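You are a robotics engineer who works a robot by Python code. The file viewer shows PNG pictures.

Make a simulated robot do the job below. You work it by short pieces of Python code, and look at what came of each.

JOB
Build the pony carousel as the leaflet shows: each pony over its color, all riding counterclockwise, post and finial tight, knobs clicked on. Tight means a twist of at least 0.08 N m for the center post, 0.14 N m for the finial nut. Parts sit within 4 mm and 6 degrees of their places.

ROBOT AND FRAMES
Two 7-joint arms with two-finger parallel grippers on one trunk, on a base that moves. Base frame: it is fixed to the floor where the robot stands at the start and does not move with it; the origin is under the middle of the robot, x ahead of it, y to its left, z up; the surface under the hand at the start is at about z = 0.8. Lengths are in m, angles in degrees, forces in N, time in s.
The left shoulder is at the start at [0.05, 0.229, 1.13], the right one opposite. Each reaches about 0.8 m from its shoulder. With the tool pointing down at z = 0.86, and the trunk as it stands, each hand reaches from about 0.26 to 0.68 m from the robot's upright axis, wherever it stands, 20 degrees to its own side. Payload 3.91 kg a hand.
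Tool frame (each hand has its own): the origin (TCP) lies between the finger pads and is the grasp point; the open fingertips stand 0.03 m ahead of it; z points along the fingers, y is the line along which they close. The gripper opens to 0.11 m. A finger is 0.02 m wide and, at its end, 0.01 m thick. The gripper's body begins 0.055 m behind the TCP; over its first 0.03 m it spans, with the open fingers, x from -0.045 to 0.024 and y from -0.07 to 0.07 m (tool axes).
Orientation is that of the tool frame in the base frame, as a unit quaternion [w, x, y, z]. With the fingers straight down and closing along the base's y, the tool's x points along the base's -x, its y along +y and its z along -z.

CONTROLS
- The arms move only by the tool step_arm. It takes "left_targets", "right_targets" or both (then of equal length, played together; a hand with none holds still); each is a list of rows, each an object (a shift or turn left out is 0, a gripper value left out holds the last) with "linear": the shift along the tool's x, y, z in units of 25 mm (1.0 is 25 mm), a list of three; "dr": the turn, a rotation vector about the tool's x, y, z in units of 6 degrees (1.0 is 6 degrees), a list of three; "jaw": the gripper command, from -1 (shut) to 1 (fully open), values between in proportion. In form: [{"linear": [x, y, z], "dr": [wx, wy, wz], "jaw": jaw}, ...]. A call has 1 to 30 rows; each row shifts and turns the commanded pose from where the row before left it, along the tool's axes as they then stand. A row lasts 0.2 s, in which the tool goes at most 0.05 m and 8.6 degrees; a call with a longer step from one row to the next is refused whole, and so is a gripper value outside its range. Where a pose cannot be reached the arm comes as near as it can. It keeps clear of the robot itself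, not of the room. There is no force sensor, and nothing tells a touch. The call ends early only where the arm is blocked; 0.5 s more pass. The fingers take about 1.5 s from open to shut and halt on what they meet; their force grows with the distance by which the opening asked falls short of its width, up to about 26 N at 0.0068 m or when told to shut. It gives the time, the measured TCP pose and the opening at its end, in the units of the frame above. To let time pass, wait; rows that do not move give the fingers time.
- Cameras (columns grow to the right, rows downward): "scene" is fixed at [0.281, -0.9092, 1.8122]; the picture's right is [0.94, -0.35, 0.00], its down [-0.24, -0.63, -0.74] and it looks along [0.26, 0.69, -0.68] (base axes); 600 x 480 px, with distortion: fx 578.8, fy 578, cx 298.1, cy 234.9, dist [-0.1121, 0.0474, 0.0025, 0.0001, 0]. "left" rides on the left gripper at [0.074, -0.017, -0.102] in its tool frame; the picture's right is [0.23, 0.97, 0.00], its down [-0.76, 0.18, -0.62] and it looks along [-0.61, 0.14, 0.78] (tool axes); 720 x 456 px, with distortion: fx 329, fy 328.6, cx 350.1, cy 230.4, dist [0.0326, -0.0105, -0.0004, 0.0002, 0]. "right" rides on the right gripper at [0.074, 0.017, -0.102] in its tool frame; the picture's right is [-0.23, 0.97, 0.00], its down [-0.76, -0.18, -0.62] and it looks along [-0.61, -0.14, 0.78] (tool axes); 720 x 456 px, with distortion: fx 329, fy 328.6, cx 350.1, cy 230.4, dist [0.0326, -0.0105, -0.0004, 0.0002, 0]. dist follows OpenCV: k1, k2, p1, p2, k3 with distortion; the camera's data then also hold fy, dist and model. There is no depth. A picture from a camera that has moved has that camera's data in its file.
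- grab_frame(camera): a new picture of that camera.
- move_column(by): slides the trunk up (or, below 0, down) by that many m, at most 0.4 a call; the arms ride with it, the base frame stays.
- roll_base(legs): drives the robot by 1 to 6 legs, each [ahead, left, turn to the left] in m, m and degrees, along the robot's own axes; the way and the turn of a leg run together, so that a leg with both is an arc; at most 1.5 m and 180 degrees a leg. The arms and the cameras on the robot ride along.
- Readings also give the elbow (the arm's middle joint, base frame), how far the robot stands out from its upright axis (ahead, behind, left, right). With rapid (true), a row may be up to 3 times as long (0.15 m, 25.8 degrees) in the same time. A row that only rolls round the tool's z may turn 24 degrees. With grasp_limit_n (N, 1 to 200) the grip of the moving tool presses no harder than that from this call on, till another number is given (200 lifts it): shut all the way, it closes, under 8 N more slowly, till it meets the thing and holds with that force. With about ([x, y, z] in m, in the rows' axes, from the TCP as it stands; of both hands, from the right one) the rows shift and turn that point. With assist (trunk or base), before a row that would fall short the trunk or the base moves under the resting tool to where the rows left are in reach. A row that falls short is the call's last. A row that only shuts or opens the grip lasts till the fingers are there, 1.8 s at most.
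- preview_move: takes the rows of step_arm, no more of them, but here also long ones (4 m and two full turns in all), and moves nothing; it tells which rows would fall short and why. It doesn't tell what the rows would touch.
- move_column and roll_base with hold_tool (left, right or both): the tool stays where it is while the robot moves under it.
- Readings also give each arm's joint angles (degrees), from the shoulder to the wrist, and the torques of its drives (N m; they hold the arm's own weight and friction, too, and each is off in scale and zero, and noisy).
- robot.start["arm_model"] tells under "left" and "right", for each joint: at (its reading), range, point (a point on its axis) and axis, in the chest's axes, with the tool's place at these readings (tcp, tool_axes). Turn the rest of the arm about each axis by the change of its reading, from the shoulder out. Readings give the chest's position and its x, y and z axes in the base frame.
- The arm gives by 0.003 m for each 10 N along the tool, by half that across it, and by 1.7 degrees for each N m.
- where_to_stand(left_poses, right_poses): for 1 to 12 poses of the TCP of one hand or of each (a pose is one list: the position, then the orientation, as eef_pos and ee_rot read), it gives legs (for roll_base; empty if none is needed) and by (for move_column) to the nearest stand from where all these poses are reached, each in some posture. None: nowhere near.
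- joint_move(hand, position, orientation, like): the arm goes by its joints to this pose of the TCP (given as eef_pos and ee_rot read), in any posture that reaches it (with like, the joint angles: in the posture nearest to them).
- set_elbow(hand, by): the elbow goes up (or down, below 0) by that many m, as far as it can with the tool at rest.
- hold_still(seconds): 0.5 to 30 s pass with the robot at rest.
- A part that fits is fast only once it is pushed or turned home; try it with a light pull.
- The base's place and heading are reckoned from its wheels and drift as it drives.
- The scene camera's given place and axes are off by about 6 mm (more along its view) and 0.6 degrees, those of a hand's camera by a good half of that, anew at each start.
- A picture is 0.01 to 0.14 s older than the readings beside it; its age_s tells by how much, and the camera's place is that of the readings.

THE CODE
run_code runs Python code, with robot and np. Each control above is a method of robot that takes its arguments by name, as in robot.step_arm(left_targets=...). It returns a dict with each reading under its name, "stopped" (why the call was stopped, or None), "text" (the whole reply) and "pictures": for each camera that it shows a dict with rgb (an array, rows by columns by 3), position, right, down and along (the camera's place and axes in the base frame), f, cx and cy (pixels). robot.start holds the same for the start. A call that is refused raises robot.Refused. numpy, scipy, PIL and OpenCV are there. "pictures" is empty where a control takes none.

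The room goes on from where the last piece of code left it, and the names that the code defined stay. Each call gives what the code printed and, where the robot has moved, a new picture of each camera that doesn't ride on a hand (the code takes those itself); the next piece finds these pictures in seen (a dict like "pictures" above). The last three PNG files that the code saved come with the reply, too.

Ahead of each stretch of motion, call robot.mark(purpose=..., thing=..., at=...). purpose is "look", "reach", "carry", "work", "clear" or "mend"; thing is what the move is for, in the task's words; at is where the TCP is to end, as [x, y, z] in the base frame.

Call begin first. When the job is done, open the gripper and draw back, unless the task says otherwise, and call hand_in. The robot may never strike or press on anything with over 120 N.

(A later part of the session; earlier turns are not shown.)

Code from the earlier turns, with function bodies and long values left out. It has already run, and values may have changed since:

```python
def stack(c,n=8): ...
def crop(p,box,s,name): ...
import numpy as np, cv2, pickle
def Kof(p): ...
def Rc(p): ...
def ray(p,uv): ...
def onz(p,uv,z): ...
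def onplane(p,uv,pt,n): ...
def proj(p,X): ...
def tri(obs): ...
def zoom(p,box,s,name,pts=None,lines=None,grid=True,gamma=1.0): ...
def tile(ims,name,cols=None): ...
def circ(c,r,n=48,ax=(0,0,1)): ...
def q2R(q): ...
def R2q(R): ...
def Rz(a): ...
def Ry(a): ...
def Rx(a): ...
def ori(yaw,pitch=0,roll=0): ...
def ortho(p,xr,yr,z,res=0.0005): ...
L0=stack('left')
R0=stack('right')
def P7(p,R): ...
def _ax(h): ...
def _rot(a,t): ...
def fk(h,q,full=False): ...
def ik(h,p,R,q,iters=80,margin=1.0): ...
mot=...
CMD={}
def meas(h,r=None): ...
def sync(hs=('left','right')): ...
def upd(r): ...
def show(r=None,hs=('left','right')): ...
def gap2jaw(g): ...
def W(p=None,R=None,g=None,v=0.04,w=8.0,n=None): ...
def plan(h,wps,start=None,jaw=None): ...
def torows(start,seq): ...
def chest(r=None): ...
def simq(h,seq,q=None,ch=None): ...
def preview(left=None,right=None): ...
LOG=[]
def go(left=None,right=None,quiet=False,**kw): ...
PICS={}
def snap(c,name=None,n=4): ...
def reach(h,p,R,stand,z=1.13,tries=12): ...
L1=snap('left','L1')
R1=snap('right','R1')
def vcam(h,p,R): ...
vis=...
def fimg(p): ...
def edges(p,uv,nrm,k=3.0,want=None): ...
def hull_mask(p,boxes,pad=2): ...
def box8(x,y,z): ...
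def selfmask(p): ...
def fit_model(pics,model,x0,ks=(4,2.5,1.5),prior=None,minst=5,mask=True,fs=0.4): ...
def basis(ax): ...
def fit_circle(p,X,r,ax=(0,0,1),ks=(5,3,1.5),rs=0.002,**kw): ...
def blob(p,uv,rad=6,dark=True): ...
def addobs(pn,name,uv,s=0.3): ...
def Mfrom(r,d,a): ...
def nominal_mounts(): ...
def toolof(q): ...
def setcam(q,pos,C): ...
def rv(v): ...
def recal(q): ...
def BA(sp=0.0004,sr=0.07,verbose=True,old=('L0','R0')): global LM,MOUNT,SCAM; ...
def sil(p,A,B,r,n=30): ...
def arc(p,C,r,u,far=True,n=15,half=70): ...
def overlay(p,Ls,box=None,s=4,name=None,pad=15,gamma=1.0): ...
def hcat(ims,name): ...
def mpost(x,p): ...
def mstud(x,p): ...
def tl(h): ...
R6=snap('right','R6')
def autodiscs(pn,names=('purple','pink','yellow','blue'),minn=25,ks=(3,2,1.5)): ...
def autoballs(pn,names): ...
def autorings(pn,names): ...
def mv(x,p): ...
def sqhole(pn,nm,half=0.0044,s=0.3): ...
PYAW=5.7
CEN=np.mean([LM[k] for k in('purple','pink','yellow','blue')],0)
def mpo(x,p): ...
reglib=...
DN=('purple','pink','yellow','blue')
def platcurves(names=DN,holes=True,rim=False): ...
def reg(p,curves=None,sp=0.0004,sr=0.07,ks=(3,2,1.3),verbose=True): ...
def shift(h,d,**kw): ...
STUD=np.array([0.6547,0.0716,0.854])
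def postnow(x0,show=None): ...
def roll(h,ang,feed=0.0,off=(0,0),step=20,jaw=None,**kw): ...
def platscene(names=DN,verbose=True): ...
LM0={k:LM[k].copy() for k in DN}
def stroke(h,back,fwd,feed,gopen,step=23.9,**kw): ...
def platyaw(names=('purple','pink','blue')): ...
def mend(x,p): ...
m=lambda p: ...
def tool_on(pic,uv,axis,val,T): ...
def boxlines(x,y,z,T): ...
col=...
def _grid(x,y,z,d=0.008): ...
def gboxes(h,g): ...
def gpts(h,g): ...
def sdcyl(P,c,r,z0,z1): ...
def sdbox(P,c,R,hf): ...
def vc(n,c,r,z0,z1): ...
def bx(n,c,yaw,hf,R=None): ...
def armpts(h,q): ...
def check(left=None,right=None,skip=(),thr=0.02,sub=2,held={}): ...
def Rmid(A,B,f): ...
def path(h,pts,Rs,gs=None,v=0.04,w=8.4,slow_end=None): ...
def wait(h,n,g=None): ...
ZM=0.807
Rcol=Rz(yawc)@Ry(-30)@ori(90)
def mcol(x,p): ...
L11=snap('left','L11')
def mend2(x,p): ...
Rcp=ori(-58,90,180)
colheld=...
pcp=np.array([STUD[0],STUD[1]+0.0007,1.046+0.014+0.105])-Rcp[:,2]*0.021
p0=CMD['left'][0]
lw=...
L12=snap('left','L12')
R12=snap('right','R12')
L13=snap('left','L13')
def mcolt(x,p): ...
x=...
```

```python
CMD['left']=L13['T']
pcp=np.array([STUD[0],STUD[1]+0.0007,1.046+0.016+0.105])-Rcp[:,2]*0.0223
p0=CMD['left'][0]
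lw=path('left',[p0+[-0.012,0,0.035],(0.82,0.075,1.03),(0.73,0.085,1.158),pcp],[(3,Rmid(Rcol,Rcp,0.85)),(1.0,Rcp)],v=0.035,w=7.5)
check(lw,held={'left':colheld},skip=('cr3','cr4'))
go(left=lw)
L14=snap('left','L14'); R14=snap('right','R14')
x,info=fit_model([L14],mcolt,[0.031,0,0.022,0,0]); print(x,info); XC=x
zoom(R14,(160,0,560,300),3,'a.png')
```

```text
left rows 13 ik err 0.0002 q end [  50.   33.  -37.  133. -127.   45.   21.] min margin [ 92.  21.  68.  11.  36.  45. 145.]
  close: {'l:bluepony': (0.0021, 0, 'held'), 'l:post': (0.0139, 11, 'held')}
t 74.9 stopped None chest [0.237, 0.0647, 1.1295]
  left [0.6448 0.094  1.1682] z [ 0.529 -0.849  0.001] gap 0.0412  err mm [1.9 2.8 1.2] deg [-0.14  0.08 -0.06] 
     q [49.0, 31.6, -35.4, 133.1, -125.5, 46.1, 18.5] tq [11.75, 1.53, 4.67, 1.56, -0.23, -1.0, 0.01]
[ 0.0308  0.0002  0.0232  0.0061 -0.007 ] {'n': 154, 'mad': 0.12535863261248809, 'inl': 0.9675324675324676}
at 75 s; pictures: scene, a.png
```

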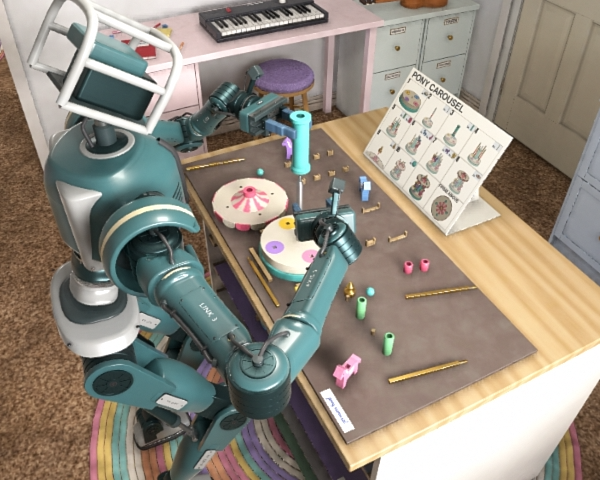

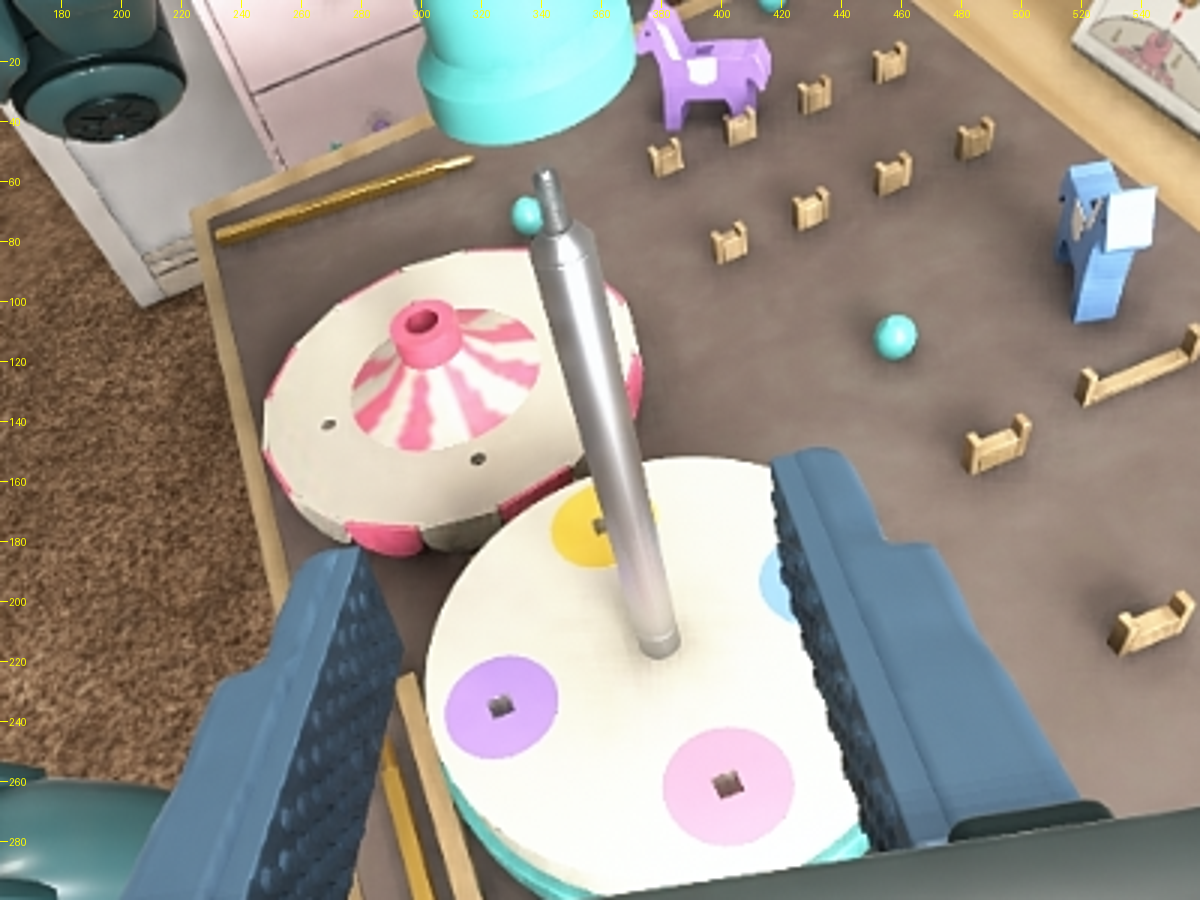

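```python
def setplat(dx,dy,dyaw):
    global CEN,STUD,PYAW
    c0=np.mean([LM0[k] for k in DN],0)
    for k in DN: LM[k]=c0+Rz(dyaw)@(LM0[k]-c0)+[dx,dy,0]
    CEN=c0+[dx,dy,0]; STUD=CEN.copy(); PYAW=5.7+dyaw
setplat(0.0,0.0007,-0.47)
reg(R14,platcurves(('purple','pink','yellow'))+sil(R14,CEN+[0,0,0.02],CEN+[0,0,0.16],0.008,40))
print('post tip',onplane(R14,(341,57.5),CEN,R14['along']*[1,1,0]))
def mcw(x,p):
    Bt=np.array(x[:3]); u=np.array([x[3],x[4],1]); u/=np.linalg.norm(u); T=Bt+u*0.136
    if p['cam']=='left': return [circ(T,0.022,60,u),circ(T,0.0085,40,u)]+sil(p,T-u*0.02,T-u*0.1,0.0179,40)
    return [arc(p,Bt,0.022,u,False,40,80)]+sil(p,Bt+u*0.001,Bt+u*0.007,0.022,6)+sil(p,Bt+u*0.016,Bt+u*0.09,0.0179,60)
p,R=L14['T']; u0=R@np.array([1,XC[3],XC[4]]); b0=p+R@XC[:3]-u0*0.136; print('own cam',b0,u0)
x,info=fit_model([L14,R14],mcw,[*b0,u0[0],u0[1]]); print(x,info,'rel mm',(x[:3]-CEN)*1e3,np.degrees(x[3:])); XW=x
hcat([overlay(R14,mcw(x,R14)+sil(R14,CEN+[0,0,0.02],CEN+[0,0,0.16],0.008,40),box=(280,0,400,120),s=6),overlay(L14,mcw(x,L14),s=3)],'a.png')
```

```text
reg right [-0.05 -0.03 -0.  ] [-0.17  0.09  0.08] 350 0.16 0.9
post tip [0.6548 0.0722 1.0449]
own cam [0.6582 0.0742 1.0632] [-0.0081  0.0056  1.    ]
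[ 0.6572  0.0751  1.0633 -0.0019  0.0019] {'n': 207, 'mad': 0.20406029868801315, 'inl': 0.8985507246376812} rel mm [  2.5088   2.9136 209.2522] [-0.1063  0.1088]
at 75 s; pictures: a.png
```

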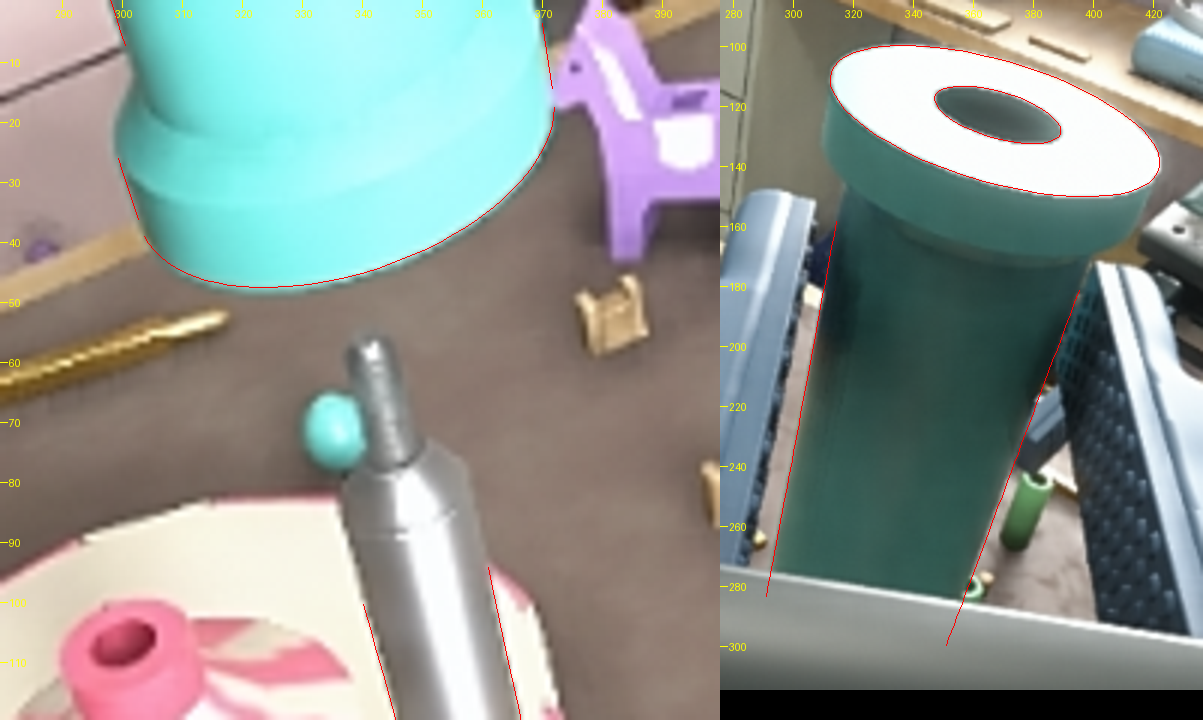

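```python
CMD['left']=L14['T']
def colnow(x0):
    l=snap('left'); r=snap('right')
    zt=max(0.03,min(0.16,x0[2]-CEN[2]-0.02))
    reg(r,platcurves(('purple','pink'))+(sil(r,CEN+[0,0,0.02],CEN+[0,0,zt],0.008,40) if zt>0.035 else []),verbose=False)
    x,info=fit_model([l,r],mcw,x0); u=np.r_[x[3:],1]
    print('bottom rel mm',((x[:3]-CEN)*1e3).round(1),'top rel',((x[:3]+u*.136-CEN)*1e3).round(1),round(info['mad'],2),round(info['inl'],2),'top in tool',l['T'][1].T@(x[:3]+u*.136-l['T'][0]))
    return x,l,r
go(left=[shift('left',[-0.0025,-0.0029,-0.012]),shift('left',[-0.0025,-0.0029,-0.029],v=0.01)])
XW,l,r=colnow(XW+[-0.0025,-0.0029,-0.029,0,0])
```

```text
t 75.9 stopped None chest [0.2369, 0.0648, 1.1295]
  left [0.6439 0.0899 1.1391] z [ 0.53  -0.848 -0.001] gap 0.0412  err mm [ 1.5 -1.9 -0.2] deg [0.2  0.03 0.01] 
     q [44.1, 31.7, -37.2, 133.7, -128.8, 43.3, 16.4] tq [11.09, 1.07, 4.68, 2.25, -0.34, -0.86, 0.06]
bottom rel mm [  1.7  -1.6 180.6] top rel [  0.7  -1.5 316.6] 0.16 0.95 top in tool [0.0309 0.0001 0.0229]
at 76 s; pictures: scene
```

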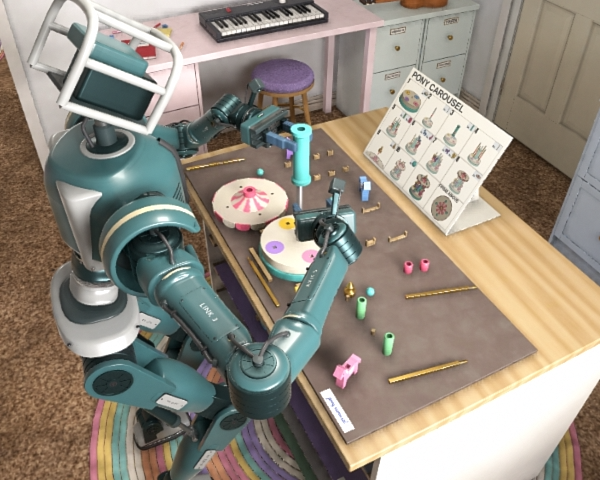

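```python
go(left=[shift('left',[-0.0012,0.0015,-0.004]),shift('left',[-0.0012,0.0015,-0.025],v=0.008)])
XW,l,r=colnow(XW+[-0.0015,0.0015,-0.025,0,0])
```

```text
t 77.0 stopped None chest [0.2369, 0.0648, 1.1295]
  left [0.6423 0.0901 1.1126] z [ 0.529 -0.849 -0.   ] gap 0.04  err mm [ 1.1 -3.2 -1.7] deg [ 0.16 -0.04 -0.03] 
     q [39.3, 33.0, -38.3, 133.9, -130.2, 39.6, 13.6] tq [10.29, 1.3, 4.48, 2.7, -0.16, -0.99, -0.02]
bottom rel mm [ -0.4   0.5 154. ] top rel [  0.1  -2.6 290. ] 0.14 0.89 top in tool [0.0309 0.     0.0243]
at 77 s; pictures: scene
```

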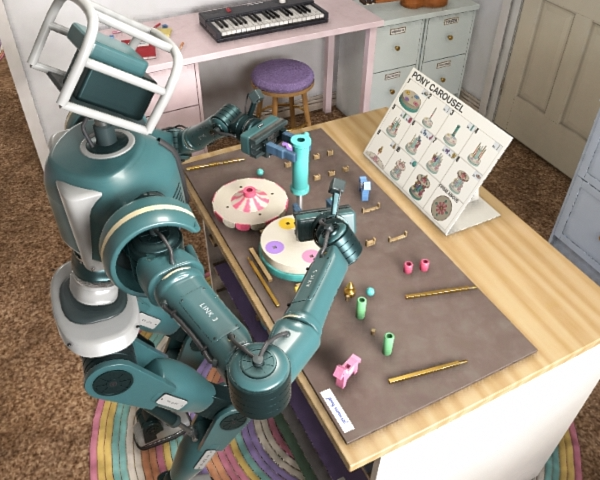

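```python
go(left=[shift('left',[0.0,0.0025,-0.005]),shift('left',[0.0002,0.004,-0.03],v=0.009)])
XW,l,r=colnow(XW+[0,0,-0.03,0.004,0.02])
```

```text
t 78.1 stopped None chest [0.237, 0.0647, 1.1295]
  left [0.6421 0.0924 1.0823] z [ 0.532 -0.847  0.008] gap 0.0403  err mm [ 0.7 -4.9 -2. ] deg [-0.18 -0.32  0.15] 
     q [34.1, 35.1, -39.6, 133.3, -130.8, 34.1, 9.6] tq [9.68, 1.93, 4.46, 3.4, -0.06, -0.51, -0.01]
bottom rel mm [ -0.1   1.6 124. ] top rel [ -0.4   0.6 260. ] 0.14 0.94 top in tool [0.0308 0.     0.0242]
at 78 s; pictures: scene
```

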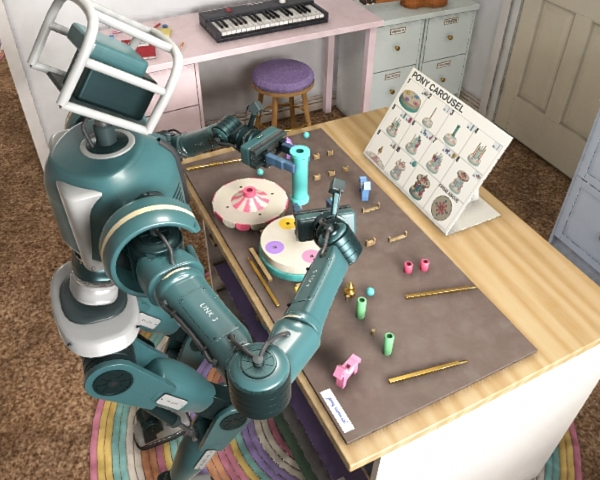

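```python
go(left=[shift('left',[0.0002,0.0,-0.04],v=0.01)])
XW,l,r=colnow(XW+[0,-0.001,-0.04,0.0,0.005]); platscene(('purple','pink','blue'))
```

```text
t 79.4 stopped None chest [0.2368, 0.0647, 1.1295]
  left [0.6426 0.0926 1.0448] z [ 0.525 -0.851  0.005] gap 0.0402  err mm [ 1.  -4.7  0.5] deg [-0.23  0.08 -0.28] 
     q [29.4, 36.8, -42.1, 131.2, -130.6, 27.8, 4.6] tq [9.15, 2.62, 4.97, 3.28, -0.37, -0.71, -0.24]
bottom rel mm [ 0.2  0.4 85.4] top rel [  0.3   0.1 221.4] 0.19 0.83 top in tool [0.0307 0.0001 0.0247]
platform shift mm {'purple': (array([0. , 1.3]), 0.05), 'pink': (array([-0.4,  0.7]), 0.06), 'blue': (array([3.8, 1.7]), 0.51)}
at 79 s; pictures: scene
```

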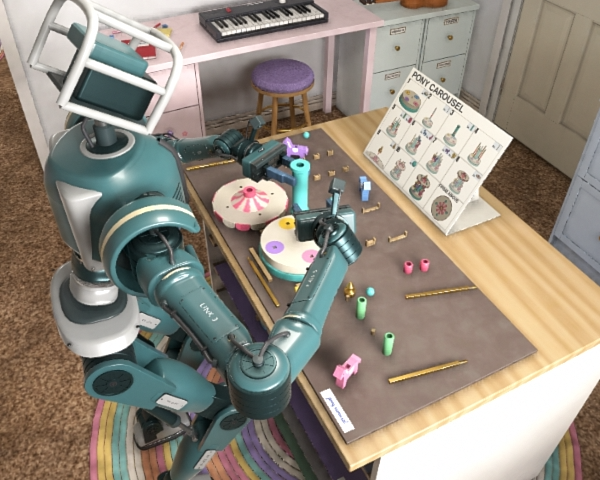

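```python
go(left=[shift('left',[-0.0004,0.0,-0.042],v=0.011)])
XW,l,r=colnow(XW+[0,0,-0.042,0.0,0.0])
if np.abs(XW[:2]-CEN[:2]).max()<0.0025:
    e=(XW[:2]+XW[3:]*0.1-CEN[:2])
    go(left=[shift('left',[-e[0],-e[1],-(XW[2]-CEN[2])+0.006],v=0.011)])
    XW,l,r=colnow(np.r_[CEN[:2],CEN[2]+0.006,0,0])
    overlay(r,mcw(XW,r),box=(300,30,440,260),s=4,name='a.png')
```

```text
t 80.6 stopped None chest [0.237, 0.066, 1.13]
  left [0.642  0.0923 1.0012] z [ 0.526 -0.85   0.005] gap 0.0402  err mm [ 0.8 -5.  -1.1] deg [-0.1  -0.18 -0.21] 
     q [26.0, 39.2, -46.7, 128.0, -131.3, 19.5, 0.2] tq [8.64, 1.97, 4.47, 3.89, -0.18, -0.63, -0.04]
bottom rel mm [ 0.1  1.7 43. ] top rel [ -0.4   0.8 179. ] 0.2 0.9 top in tool [ 0.0309 -0.      0.0239]
t 81.7 stopped None chest [0.2371, 0.0661, 1.13]
  left [0.6416 0.0928 0.9643] z [ 0.529 -0.849  0.004] gap 0.0402  err mm [ 0.1 -3.4 -1. ] deg [-0.06 -0.11 -0.03] 
     q [24.3, 40.6, -51.4, 124.2, -130.0, 12.3, -4.7] tq [8.8, 2.68, 4.31, 4.94, -0.05, -0.51, -0.03]
bottom rel mm [-0.6  1.5  5.7] top rel [ -1.1   0.6 141.7] 0.19 0.83 top in tool [ 0.0311 -0.0002  0.0233]
at 82 s; pictures: scene, a.png
```

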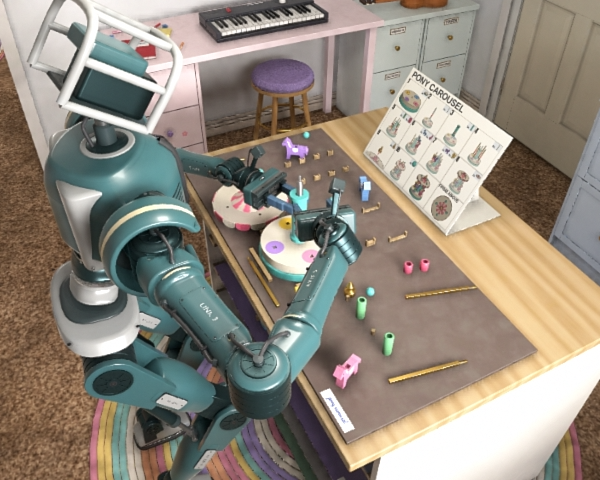

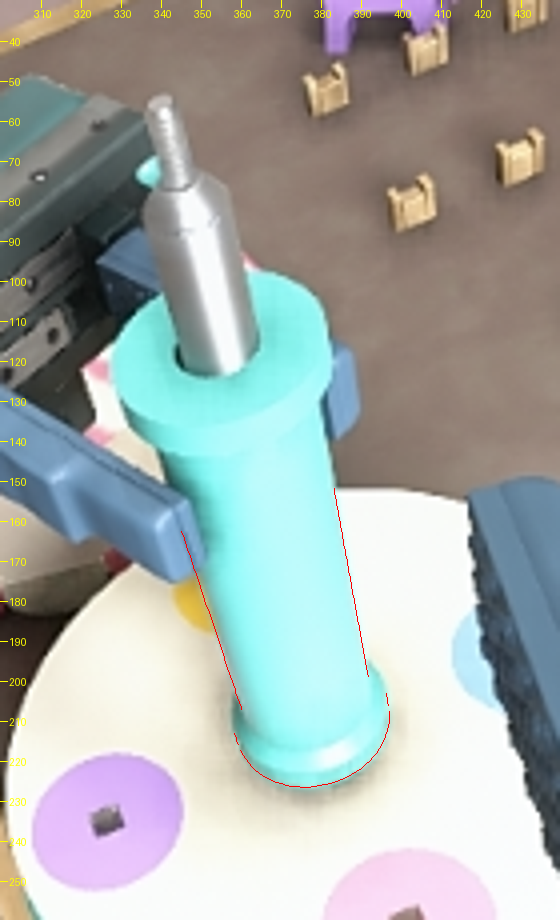

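```python
go(left=[shift('left',[0.0005,-0.0008,-0.0065],n=2)],quiet=True)
robot.mark(purpose='clear',thing='column',at=[0.61,0.15,0.97])
go(left=[W(g=0.075)])
r=snap('right','R15'); l=snap('left','L15')
x,info=fit_model([l,r],mcw,np.r_[CEN,0,0]); print('column',((x[:3]-CEN)*1e3).round(1),np.degrees(x[3:]),info)
vc('column',CEN,0.0225,0.85,0.991)
for k in('cr3','cr4'): pass
pol=r'''
PA=0.004; PL=0.16; PT_=0.18
def polecurves(p,B,Rp,s0=0.003,s1=0.155,n=40,bottom=False,top=False,a=None,L=None):
    """square pole, bottom centre B, axes Rp (z along the pole): its outline edges as seen from p"""
    a=a or PA; L=L or PL; c=Rp.T@(p['position']-B); N=[np.array(v,float) for v in ((1,0,0),(0,1,0),(-1,0,0),(0,-1,0))]; fr=[c@v>a for v in N]; out=[]
    s=np.linspace(s0,s1,n)[:,None]; t=np.linspace(-.75,.75,7)[:,None]; Z=np.array([0,0,1.])
    for i in range(4):
        j=(i+1)%4
        if fr[i]!=fr[j]: out.append(B+(a*(N[i]+N[j])+s*Z)@Rp.T)
        if bottom and fr[i]!=(c[2]<0): out.append(B+(a*N[i]+a*t*N[j])@Rp.T)
        if top and fr[i]!=(c[2]>L): out.append(B+(a*N[i]+a*t*N[j]+L*Z)@Rp.T)
    return out
def lying(x,y,z,yaw):
    """pole on the mat: axes with z along the pole (azimuth yaw), x up"""
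    u=Rz(yaw)[:,0]; return np.array([x,y,z]),np.array([[0,0,1],np.cross(u,[0,0,1]),u]).T
def frozen(fn,x0):
    """keep the choice of outline edges fixed during a fit"""
    def f(x,p):
        return fn(x,p)
    return f
'''
open('pol.py','w').write(pol); exec(pol)
R3=PICS['R3']
print('P1',tri([(R0,(373.3,109)),]) if 0 else '', onz(R0,(373.5,109.5),0.813),onz(R3,(519.5,86.5),0.811),onz(R3,(504,77),0.813))
print('P2',onz(R1,(236.5,159.5),0.813),onz(R1,(256.5,258),0.811),onz(R6,(50.5,105),0.813))
print('P3',onz(R1,(20,66),0.813),onz(R1,(107,201.5),0.811))
print('P4',onz(L0,(526.5,90.5),0.813),onz(L1,(448.5,33),0.811),onz(R14,(232,78),0.811),onz(R14,(317,52.5),0.811))
hcat([zoom(R3,(470,50,540,100),8,None),zoom(R6,(25,90,75,140),8,None),zoom(PICS['R7'],(255,30,285,60),13,None)],'a.png')
```

```text
t 83.1 stopped None chest [0.237, 0.0662, 1.1299]
  left [0.6427 0.093  0.9574] z [ 0.529 -0.849  0.001] gap 0.0753  err mm [ 0.7 -2.4 -1.4] deg [ 0.02  0.03 -0.03] 
     q [24.5, 40.7, -52.4, 123.3, -129.7, 11.3, -5.4] tq [8.56, 0.88, 4.55, 4.88, -0.03, -0.85, 0.05]
column [ 0.3  2.  -0.7] [-0.1722 -0.2692] {'n': 328, 'mad': 0.2057075581620004, 'inl': 0.8841463414634146}
P1  [ 0.5469 -0.0801  0.813 ] [0.5278 0.1007 0.811 ] [0.5299 0.0787 0.813 ]
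P2 [ 0.8312 -0.157   0.813 ] [ 1.0084 -0.1902  0.811 ] [ 0.8305 -0.1569  0.813 ]
P3 [ 0.6905 -0.3486  0.813 ] [ 0.868  -0.3646  0.811 ]
P4 [0.4683 0.518  0.813 ] [0.6461 0.5085 0.811 ] [0.4658 0.5224 0.811 ] [0.6441 0.5078 0.811 ]
at 83 s; pictures: scene, a.png
```

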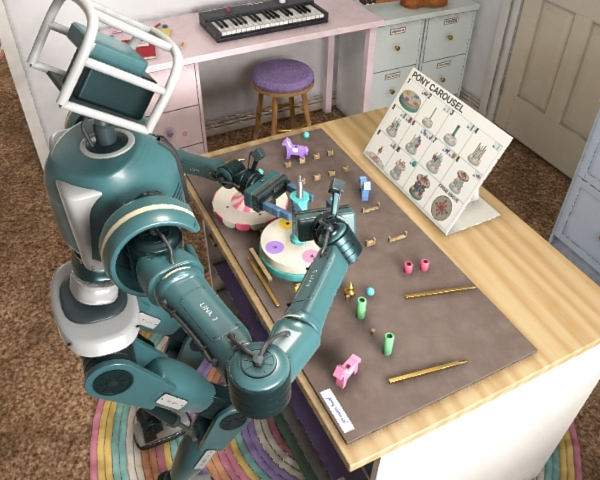

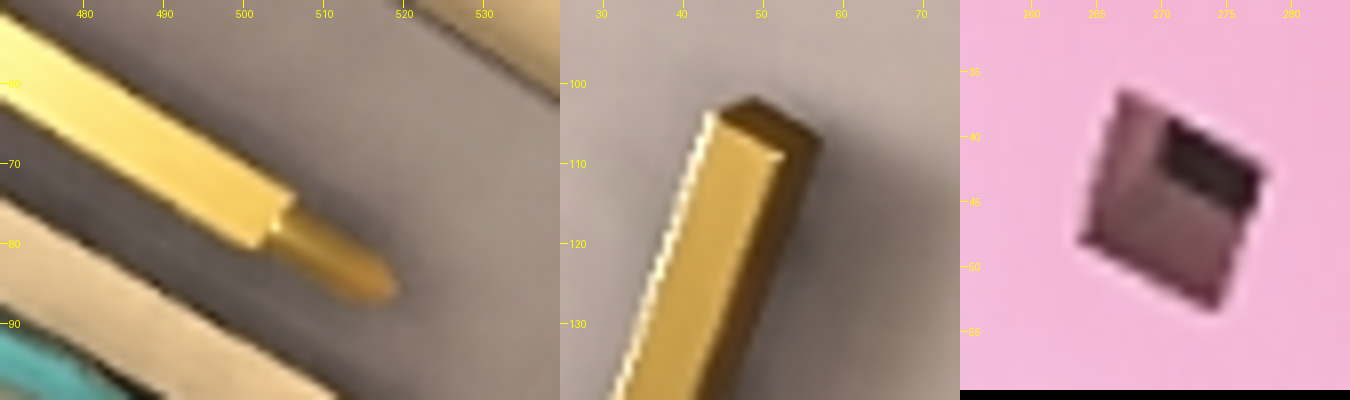

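```python
pol=r'''
PA=0.004; PL=0.16; PT_=0.181
def polecurves(p,B,Rp,s0=0.003,s1=0.155,n=40,bottom=False,top=False,a=None,L=None,ref=None):
    """square pole, bottom centre B, axes Rp (z along the pole): its outline edges as seen from p"""
    a=a or PA; L=L or PL; Bf,Rf=ref or (B,Rp); c=Rf.T@(p['position']-Bf); N=[np.array(v,float) for v in ((1,0,0),(0,1,0),(-1,0,0),(0,-1,0))]; fr=[c@v>PA for v in N]; out=[]
    s=np.linspace(s0,s1,n)[:,None]; t=np.linspace(-.75,.75,7)[:,None]; Z=np.array([0,0,1.])
    for i in range(4):
        j=(i+1)%4
        if fr[i]!=fr[j]: out.append(B+(a*(N[i]+N[j])+s*Z)@Rp.T)
        if bottom and fr[i]!=(c[2]<0): out.append(B+(a*N[i]+a*t*N[j])@Rp.T)
        if top and fr[i]!=(c[2]>PL): out.append(B+(a*N[i]+a*t*N[j]+L*Z)@Rp.T)
    return out
def lying(x,y,z,yaw):
    """pole on the mat: axes with z along the pole (azimuth yaw), x up"""
    u=Rz(yaw)[:,0]; return np.array([x,y,z]),np.array([[0,0,1],np.cross(u,[0,0,1]),u]).T
def fitlying(pics,x0,prior=(0.003,0.003,0.001,2),**kw):
    ref=lying(*x0); f=lambda x,p:polecurves(p,*lying(*x),bottom=True,ref=ref)
    x,info=fit_model(pics,f,x0,prior=list(prior),**kw); return x,info,f
'''
open('pol.py','w').write(pol); exec(pol)
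R7=PICS['R7']; Xt=onz(R7,(263.5,47.9),0.854); d=ray(R7,(270,42.3)); t=((Xt-R7['position'])[:2]@d[:2])/(d[:2]@d[:2]); print('hole bottom',R7['position']+d*t,Xt)
POLE={}
for nm,pics,x0 in [('P1',[R0,R3,L0],[0.5469,-0.0801,0.811,96]),('P2',[R1,R3,R6,PICS['L5']],[0.8308,-0.157,0.811,-10.6]),('P3',[R1,R0,R3],[0.6905,-0.3486,0.811,-5.2]),('P4',[L0,R14,R3],[0.468,0.519,0.811,-3.3])]:
    x,info,f=fitlying(pics,x0,prior=(0.003,0.003,0.003,2),ks=(3,2,1.3)); POLE[nm]=x; print(nm,x,info)
ref=lying(*POLE['P2']); f=lambda x,p:polecurves(p,*lying(*x[:4]),bottom=True,top=True,ref=ref,a=x[4],L=x[5])
print(fit_model([R1,R3,R6,PICS['L5']],f,[*POLE['P2'],0.004,0.16],ks=(2,1.3)))
```

```text
hole bottom [0.6661 0.0022 0.8276] [0.666  0.0019 0.854 ]
P1 [ 0.546  -0.0803  0.8126 95.7035] {'n': 224, 'mad': 0.23177147249306948, 'inl': 0.8571428571428571}
P2 [  0.8318  -0.1577   0.812  -10.0062] {'n': 373, 'mad': 0.22159901736741394, 'inl': 0.675603217158177}
P3 [ 0.6905 -0.3502  0.8108 -4.2785] {'n': 176, 'mad': 0.14603029927938985, 'inl': 0.9431818181818182}
P4 [ 0.4674  0.5168  0.8113 -1.8802] {'n': 225, 'mad': 0.483720445867003, 'inl': 0.64}
(array([ 0.8315, -0.1573,  0.8116, -9.9753,  0.0035,  0.1591]), {'n': 418, 'mad': 0.27498992218691787, 'inl': 0.6985645933014354})
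at 83 s; pictures: none, as the robot has not moved
```

```python
for k in('cr3','cr4'): pass
def pole_grasp(x,s,lean=0.0,side=180,tip=0.001):
    """TCP pose to pinch a lying pole s from its bottom end; camera on the tip side"""
    B,Rp=lying(*x); R=ori(x[3],lean,side); G=B+Rp[:,2]*s
    low=0.01*abs(np.sin(np.radians(lean))); zt=ZM+tip+low   # centre of the fingertips' end face
    k=(G[2]-zt)/np.cos(np.radians(lean)); return G-R[:,2]*(0.03-k),R
tl('left'); tl('right')
pg,Rg=pole_grasp(POLE['P4'],0.075); print(pg)
p0,R0_=CMD['left']
lw=path('left',[p0-R0_[:,2]*0.055+[0,0,0.005],(0.57,0.30,0.97),(0.545,0.47,0.94),pg+[0,0,0.045]],[(1,R0_),(0.9,Rg)],[(0.3,0.03)])
check(lw)
robot.mark(purpose='reach',thing='pole (far left)',at=pg.tolist())
go(left=lw)
q=snap('left','L16'); x,info,f=fitlying([q],POLE['P4']*[1,1,0,1]+[0,0,0.8112,0],prior=(0.004,0.004,0.0003,3),ks=(8,4,2,1.3)); print(x,info); POLE['P4']=x
overlay(q,f(x,q),box=(150,0,570,300),s=2.5,name='a.png')
```

```text
[0.5423 0.5144 0.838 ]
left rows 15 ik err 0.0096 q end [-16. 110.  -9. 117. -83.  59.  20.] min margin [ 50.  34.  95.   1.  36.  53. 148.]
  close: {'l:column': (0.0174, 0, 'f-t')}
t 84.7 stopped None chest [0.2369, 0.0662, 1.1295]
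  left [0.5851 0.2332 0.968 ] z [ 0.607 -0.695 -0.384] gap 0.0299  err mm [  42.8 -281.2   85. ] deg [-34.65 -59.03 -32.46] 
     q [5.1, 74.4, -24.1, 143.7, -123.2, 24.8, 19.9] tq [6.33, 6.07, 4.6, 2.48, -0.25, -0.72, -0.01]
[0.4787 0.5129 0.8112 2.7449] {'n': 10, 'mad': 0.2076620481739766, 'inl': 0.7}
at 85 s; pictures: scene, a.png
```

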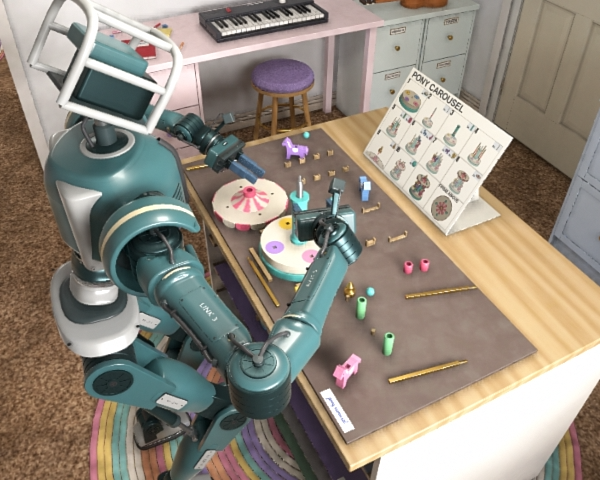

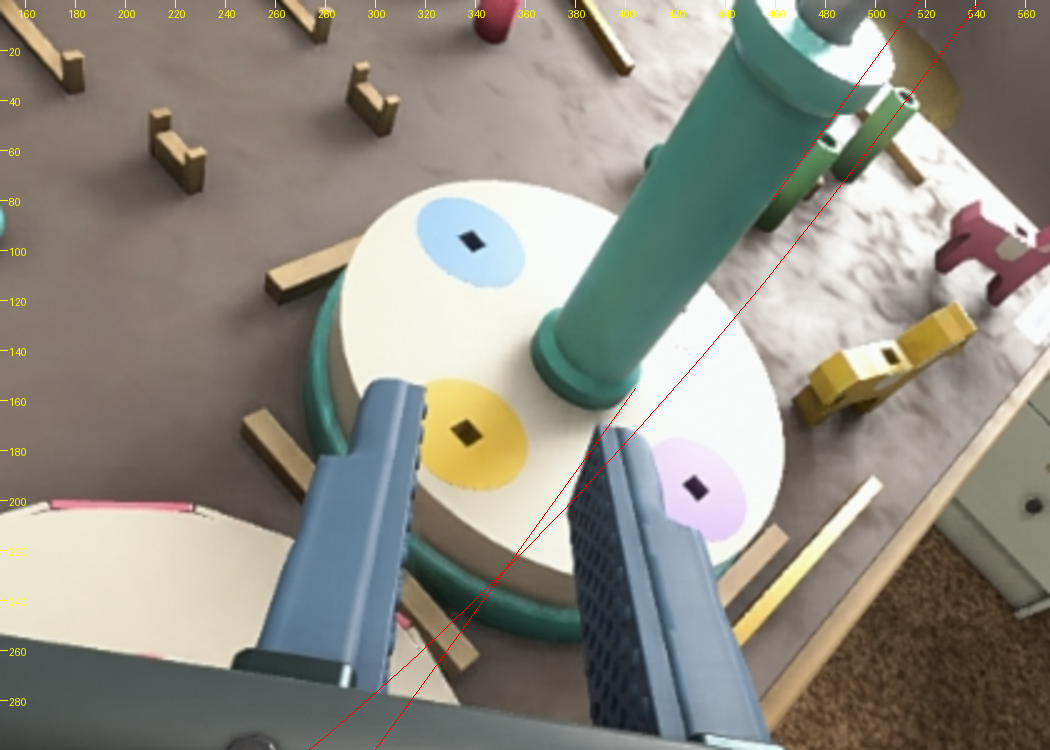

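```python
print([l for l in LOG[-1].split('\n') if not any(l.startswith(k) for k in ('left_','right_','chest','stands','robot x','trunk'))])
POLE['P4']=np.array([0.4674,0.5175,0.8112,-2.8])
mot=mot.replace("""        if r['stopped']:
            print('STOPPED',r['text']); sync(list(seqs)); break""","""        far=max(np.linalg.norm(meas(h)[0]-CMD[h][0]) for h in seqs)
        if r['stopped'] or far>0.025:
            show(r,list(seqs)); sync(list(seqs)); raise RuntimeError('STOPPED/short: '+str([l for l in r['text'].split(chr(10)) if not l.startswith(('left_','right_','chest','stands','robot x','trunk'))]))""")
src=mot[mot.index('def go('):mot.index('PICS={}')]; exec(src); open('mot.py','w').write(mot)
col=col.replace("        if mv_: print(h,'rows'","        OKS[h]=es.max()<0.001\n        if mv_: print(h,'rows'").replace("QS={}; best={}","QS={}; best={}; OKS={}").replace("def Rmid(","    return all(OKS.values()) and min(v[0] for k,v in best.items() if 'chest' not in k[1])>lim\ndef Rmid(").replace("sub=2,held={})","sub=2,held={},lim=0.0)")
exec(col[col.index('def check('):col.index('def Rmid(')]); open('col.py','w').write(col)
tl('left')
pg,Rg=pole_grasp(POLE['P4'],0.075)
lw=path('left',[(0.60,0.33,0.96),(0.57,0.47,0.93),pg+[0,0,0.045]],[(1,Rmid(CMD['left'][1],Rg,0.5)),(0.9,Rg)])
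print(check(lw)); print(robot.preview_move(left_targets=torows(CMD['left'],lw))['text'])
```

```text
['time: 84.7', 'left hand out of reach, approached as far as the arm can: row 5 (row 5: joint 4 at its end (1 is at the shoulder); short by 0.009 m and 3.0 degrees)', "left joints allow a turn about the tool's z of: [220.0, -190.0]"]
left rows 11 ik err 0.0007 q end [ 19.  91. -31. 117. -94.  79.  20.] min margin [ 75.  56. 116.   1.  46.  26. 144.]
  close: {}
True
every row is in reach
at 85 s; pictures: scene
```

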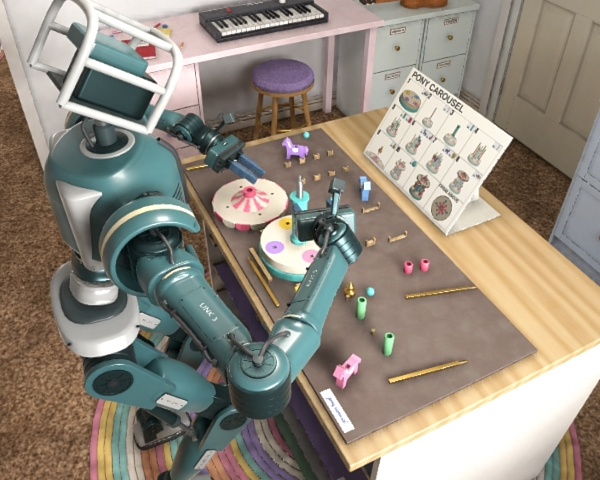

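```python
lw=path('left',[(0.615,0.33,0.96),(0.58,0.47,0.935),pg+[0,0,0.05]],[(1,Rmid(CMD['left'][1],Rg,0.5)),(0.9,Rg)])
assert check(lw)
go(left=lw)
q=snap('left','L16'); x,info,f=fitlying([q],POLE['P4'],prior=(0.004,0.004,0.0003,3),ks=(8,4,2,1.3)); print(x,info)
overlay(q,f(x,q),box=(150,0,570,300),s=2.5,name='a.png')
```

```text
left rows 11 ik err 0.0001 q end [ 22.  92. -33. 117. -94.  80.  20.] min margin [ 77.  55. 114.   2.  47.  24. 145.]
  close: {}
t 87.5 stopped None chest [0.2369, 0.0662, 1.1295]
  left [0.5448 0.5176 0.8893] z [ 0.     0.002 -1.   ] gap 0.0299  err mm [2.5 3.8 1.3] deg [ 0.11 -0.    0.39] 
     q [22.3, 91.6, -33.0, 116.8, -93.8, 79.9, 19.7] tq [7.2, 8.94, 6.18, 0.15, -0.14, 0.14, 0.03]
[ 0.4531  0.5169  0.7948 -2.8985] {'n': 98, 'mad': 0.09719625007634863, 'inl': 0.9387755102040817}
at 88 s; pictures: scene, a.png
```

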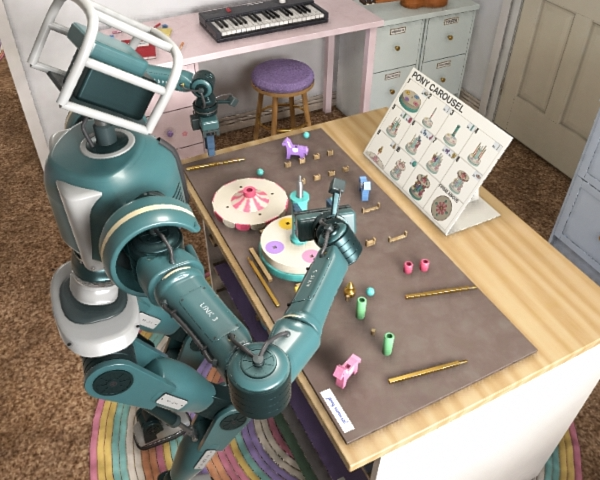

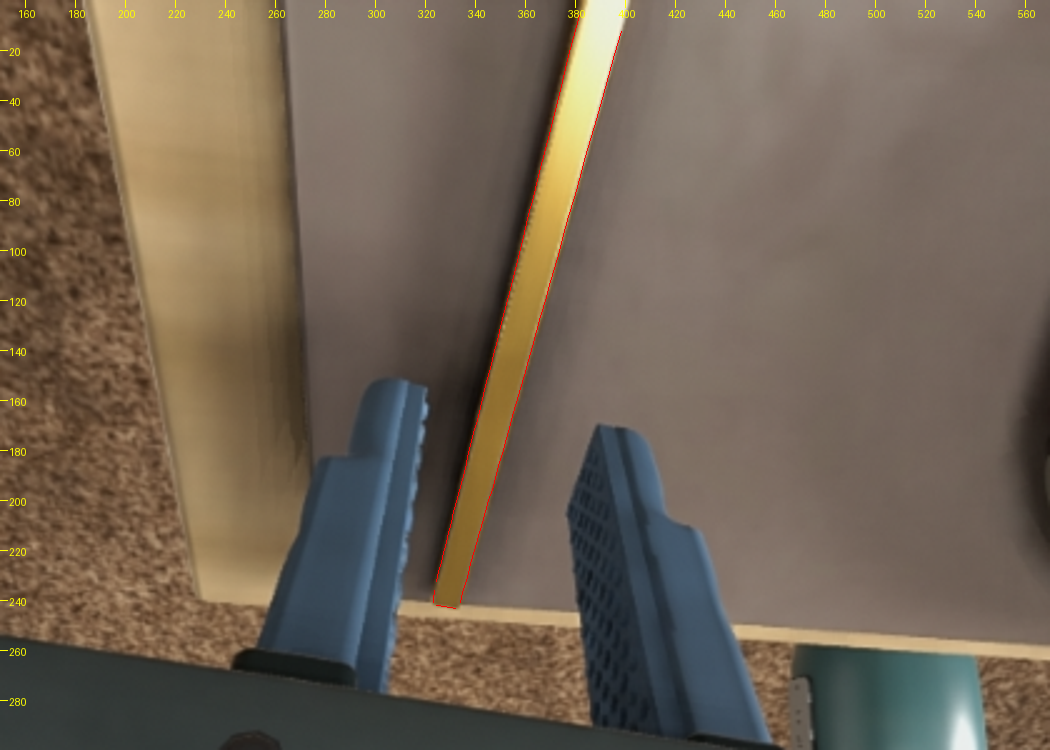

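```python
vis=vis.replace("""            if prior is not None: r.append(0.3*(x-xi)/np.array(prior))
            return np.concatenate(r)
        o=least_squares(res,x,loss='cauchy',f_scale=fs if k<3 else 1.0,x_scale='jac'); x=o.x
    r=o.fun; info""","""            r=np.concatenate(r)
            if raw: return r
            f=fs if k<3 else 1.0; r=np.sign(r)*f*np.sqrt(np.log1p((r/f)**2))
            return r if prior is None else np.r_[r,0.5*(x-xi)/np.array(prior)]
        o=least_squares(res,x,x_scale='jac'); x=o.x
    r=res(x,True); info""").replace("def res(x):\n            r=[((","def res(x,raw=False):\n            r=[((")
open('vis.py','w').write(vis); exec(vis)
reglib=reglib.replace("prior=[sp/4]*3+[np.radians(sr)/4]*3","prior=[sp/2]*3+[np.radians(sr)/2]*3"); exec(reglib); open('reg.py','w').write(reglib)
def fitlying(pics,x0,prior=(0.004,0.004,3,0.001),**kw):
    ref=lying(*x0); f=lambda x,p:polecurves(p,*lying(x[0],x[1],x0[2],x[2]),bottom=True,ref=ref,a=x[3])
    x,info=fit_model(pics,f,[x0[0],x0[1],x0[3],0.004],prior=list(prior),**kw); info['a']=round(x[3],4)
    return np.array([x[0],x[1],x0[2],x[2]]),info,f(x,pics[0])
q=PICS['L16']; x,info,Ls=fitlying([q],POLE['P4'],ks=(8,4,2,1.3)); print(x,info); POLE['P4']=x
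CMD['left']=q['T']; pg,Rg=pole_grasp(x,0.075,tip=0.0015)
go(left=[W(pg+[0,0,0.015],Rg,g=0.024,v=0.02),W(pg,Rg,v=0.008)])
q=snap('left'); p,R=q['T']; print('tips above mat mm',(p[2]-0.03-ZM)*1e3)
x,info,Ls=fitlying([q],x,ks=(5,2,1.3)); B,Rp=lying(*x); print(x,info,'pole in tool',R.T@(B+Rp[:,2]*0.075-p),R.T@Rp[:,2])
overlay(q,Ls,box=(250,80,450,300),s=3,name='a.png')
```

```text
[ 0.4671  0.5181  0.8112 -2.9002] {'n': 88, 'mad': 0.1316180980945108, 'inl': 0.9659090909090909, 'a': np.float64(0.0037)}
t 88.7 stopped None chest [0.2366, 0.066, 1.1296]
  left [0.5392 0.5116 0.8389] z [-0.002  0.004 -1.   ] gap 0.0238  err mm [-2.8 -2.7  0.4] deg [0.23 0.11 0.04] 
     q [18.2, 88.5, -37.0, 115.7, -99.9, 74.0, 20.6] tq [6.61, 8.58, 5.22, 0.08, -0.19, -0.13, -0.07]
tips above mat mm 1.8074818058292363
[ 0.467   0.5173  0.8112 -2.8162] {'n': 58, 'mad': 0.16973366909512377, 'inl': 0.7758620689655172, 'a': np.float64(0.0037)} pole in tool [ 0.0025 -0.002   0.0276] [ 1.     -0.001  -0.0014]
at 89 s; pictures: scene, a.png
```

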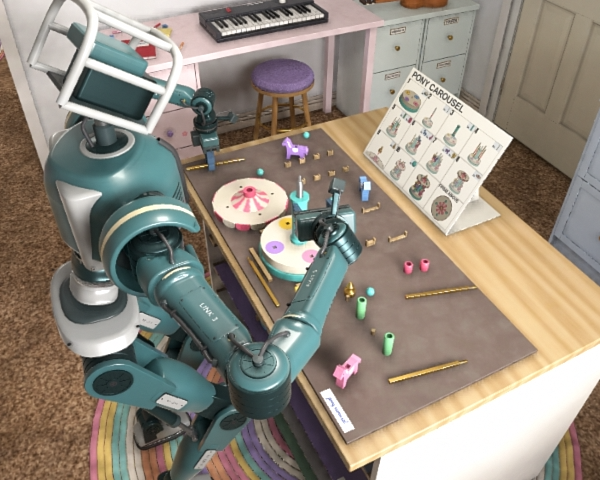

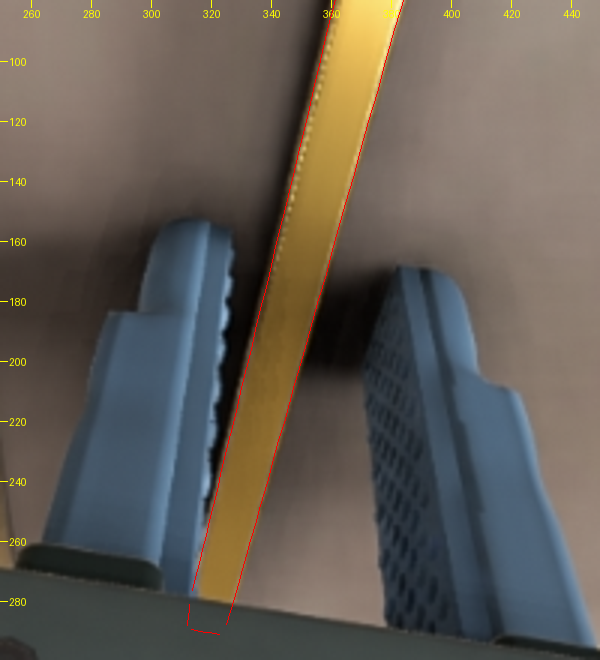

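```python
CMD['left']=q['T']; p,R=q['T']
go(left=[W(p+R@np.array([0,-0.0012,0.0008]),R,g=0.014)],quiet=True); go(left=[W(g=0.0)])
def poleheld(s,z=0.028): return np.c_[np.linspace(-s,0.181-s,24),np.zeros(24),np.full(24,z)]
H=np.array([0.637,0.252,0.895]); RA=ori(-84.5,90,180); pA=H+[0,0,0.0725]-RA[:,2]*0.028
p0=CMD['left'][0]
lw=path('left',[p0+[0,0,0.04],(0.585,0.43,0.95),pA],[(1,CMD['left'][1]),(0.95,RA)],v=0.035)
tl('right'); RB=ori(-84.5); pB=H+[0,0,0.155]
rw=path('right',[(0.64,0.0,1.12),(0.645,0.10,1.115),pB+[0.006,-0.06,0.05]],[(0.9,RB)],[(0.1,0.04)])
print(check(lw,rw,held={'left':poleheld(0.0725)}))
```

```text
t 90.0 stopped None chest [0.2367, 0.0658, 1.1295]
  left [0.5394 0.5131 0.839 ] z [ 0. -0. -1.] gap 0.0068  err mm [-0.1  0.3  1. ] deg [-0.26 -0.07 -0.11] 
     q [18.1, 88.8, -37.0, 115.5, -99.5, 73.5, 20.2] tq [5.85, 8.17, 4.97, 0.09, -0.23, 0.03, 0.06]
left rows 16 ik err 0.0000 q end [  38.   66.  -55.  101.  -15.   59. -102.] min margin [87. 43. 91. 25. 68. 38. 70.]
right rows 16 ik err 0.0001 q end [119.  -4. -97.  73. -60.  91. -16.] min margin [ 50.  19.  50.  19. 102.  24. 129.]
  close: {'l:mat': (0.0178, 0, 'f+t')}
True
at 90 s; pictures: scene
```

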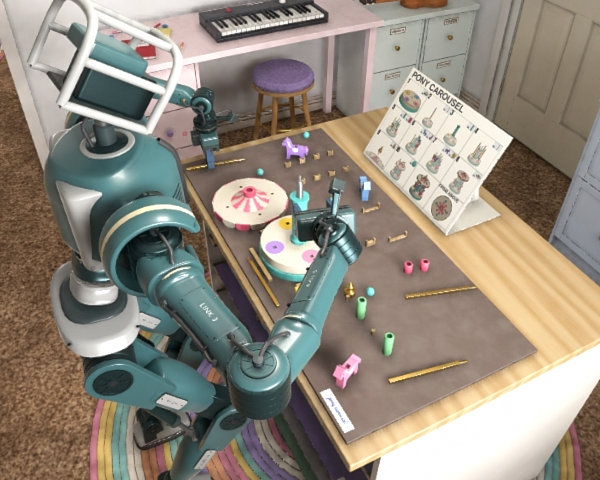

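```python
rw=path('right',[(0.64,0.0,1.125),(0.645,0.12,1.135),pB+[0,0,0.08]],[(0.9,RB)],[(0.1,0.04)])
assert check(lw,rw,held={'left':poleheld(0.0725)})
robot.mark(purpose='carry',thing='pole for the yellow spot',at=pA.tolist())
go(left=lw,right=rw)
la=snap('left'); rb=snap('right')
def poleof(x,R0): return np.array(x[:3]),rv(np.radians(x[3:6]))@R0
def fitpole(pics,B0,R0,rng,prior=(0.003,0.003,0.003,2,2,1.0),ks=(5,3,2,1.3),a=0.0038):
    """rng: per camera (s0,s1,bottom,top) or list of such"""
    def f(x,p):
        B,Rp=poleof(x,R0); out=[]; rr=rng[p['cam']]
        for s0,s1,bt,tp in (rr if isinstance(rr,list) else [rr]): out+=polecurves(p,B,Rp,s0,s1,max(8,int((s1-s0)/0.0025)),bt,tp,ref=(B0,R0),a=a)
        return out
    x,info=fit_model(pics,f,[*B0,0,0,0],prior=list(prior),ks=ks); B,Rp=poleof(x,R0)
    return B,Rp,info,[f(x,p) for p in pics]
def inA(T,s,z=0.028):
    p,R=T; return p+R@np.array([-s,0,z]),R@np.array([[0,0,1.],[0,-1,0],[1,0,0]]).T
B0,Rp0=inA(la['T'],0.0725)
B,Rp,info,Ls=fitpole([la,rb],B0,Rp0,{'left':(0.085,0.135,0,0),'right':[(0.003,0.04,1,0),(0.09,0.157,0,1)]}); print(B0,B,Rp[:,2],info)
hcat([overlay(la,Ls[0],box=(280,0,440,300),s=3),overlay(rb,Ls[1],box=(260,0,460,300),s=3)],'a.png')
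```

```text
left rows 16 ik err 0.0000 q end [  38.   66.  -55.  101.  -15.   59. -102.] min margin [87. 43. 91. 25. 68. 38. 70.]
right rows 16 ik err 0.0001 q end [121. -17. -96.  54. -57.  96. -20.] min margin [ 48.   6.  51.  19. 103.  19. 130.]
  close: {'r:chest/arm': (0.0149, 15, 'arm6'), 'l:mat': (0.0178, 0, 'f+t')}
t 93.7 stopped None chest [0.2373, 0.0641, 1.132]
  left [0.6343 0.2795 0.9688] z [ 0.098 -0.995  0.   ] gap 0.0068  err mm [-0.  -0.4  1.3] deg [ 0.01 -0.23  0.12] 
     q [36.6, 66.2, -53.4, 101.2, -15.8, 59.0, -101.4] tq [10.14, 5.9, 5.85, 2.89, 0.77, 0.19, 0.07]
  right [0.6337 0.2508 1.1308] z [-0.006  0.005 -1.   ] gap 0.0394  err mm [-3.3 -1.2  0.8] deg [0.31 0.34 0.34] 
     q [121.8, -16.7, -96.4, 54.6, -55.9, 95.1, -20.3] tq [10.17, 4.3, 5.8, -3.46, 0.1, -0.13, 0.01]
[0.6366 0.2519 0.8966] [0.633  0.255  0.8976] [ 0.0214 -0.0304  0.9993] {'n': 144, 'mad': 0.8041929300650457, 'inl': 0.4375}
at 94 s; pictures: scene, a.png
```

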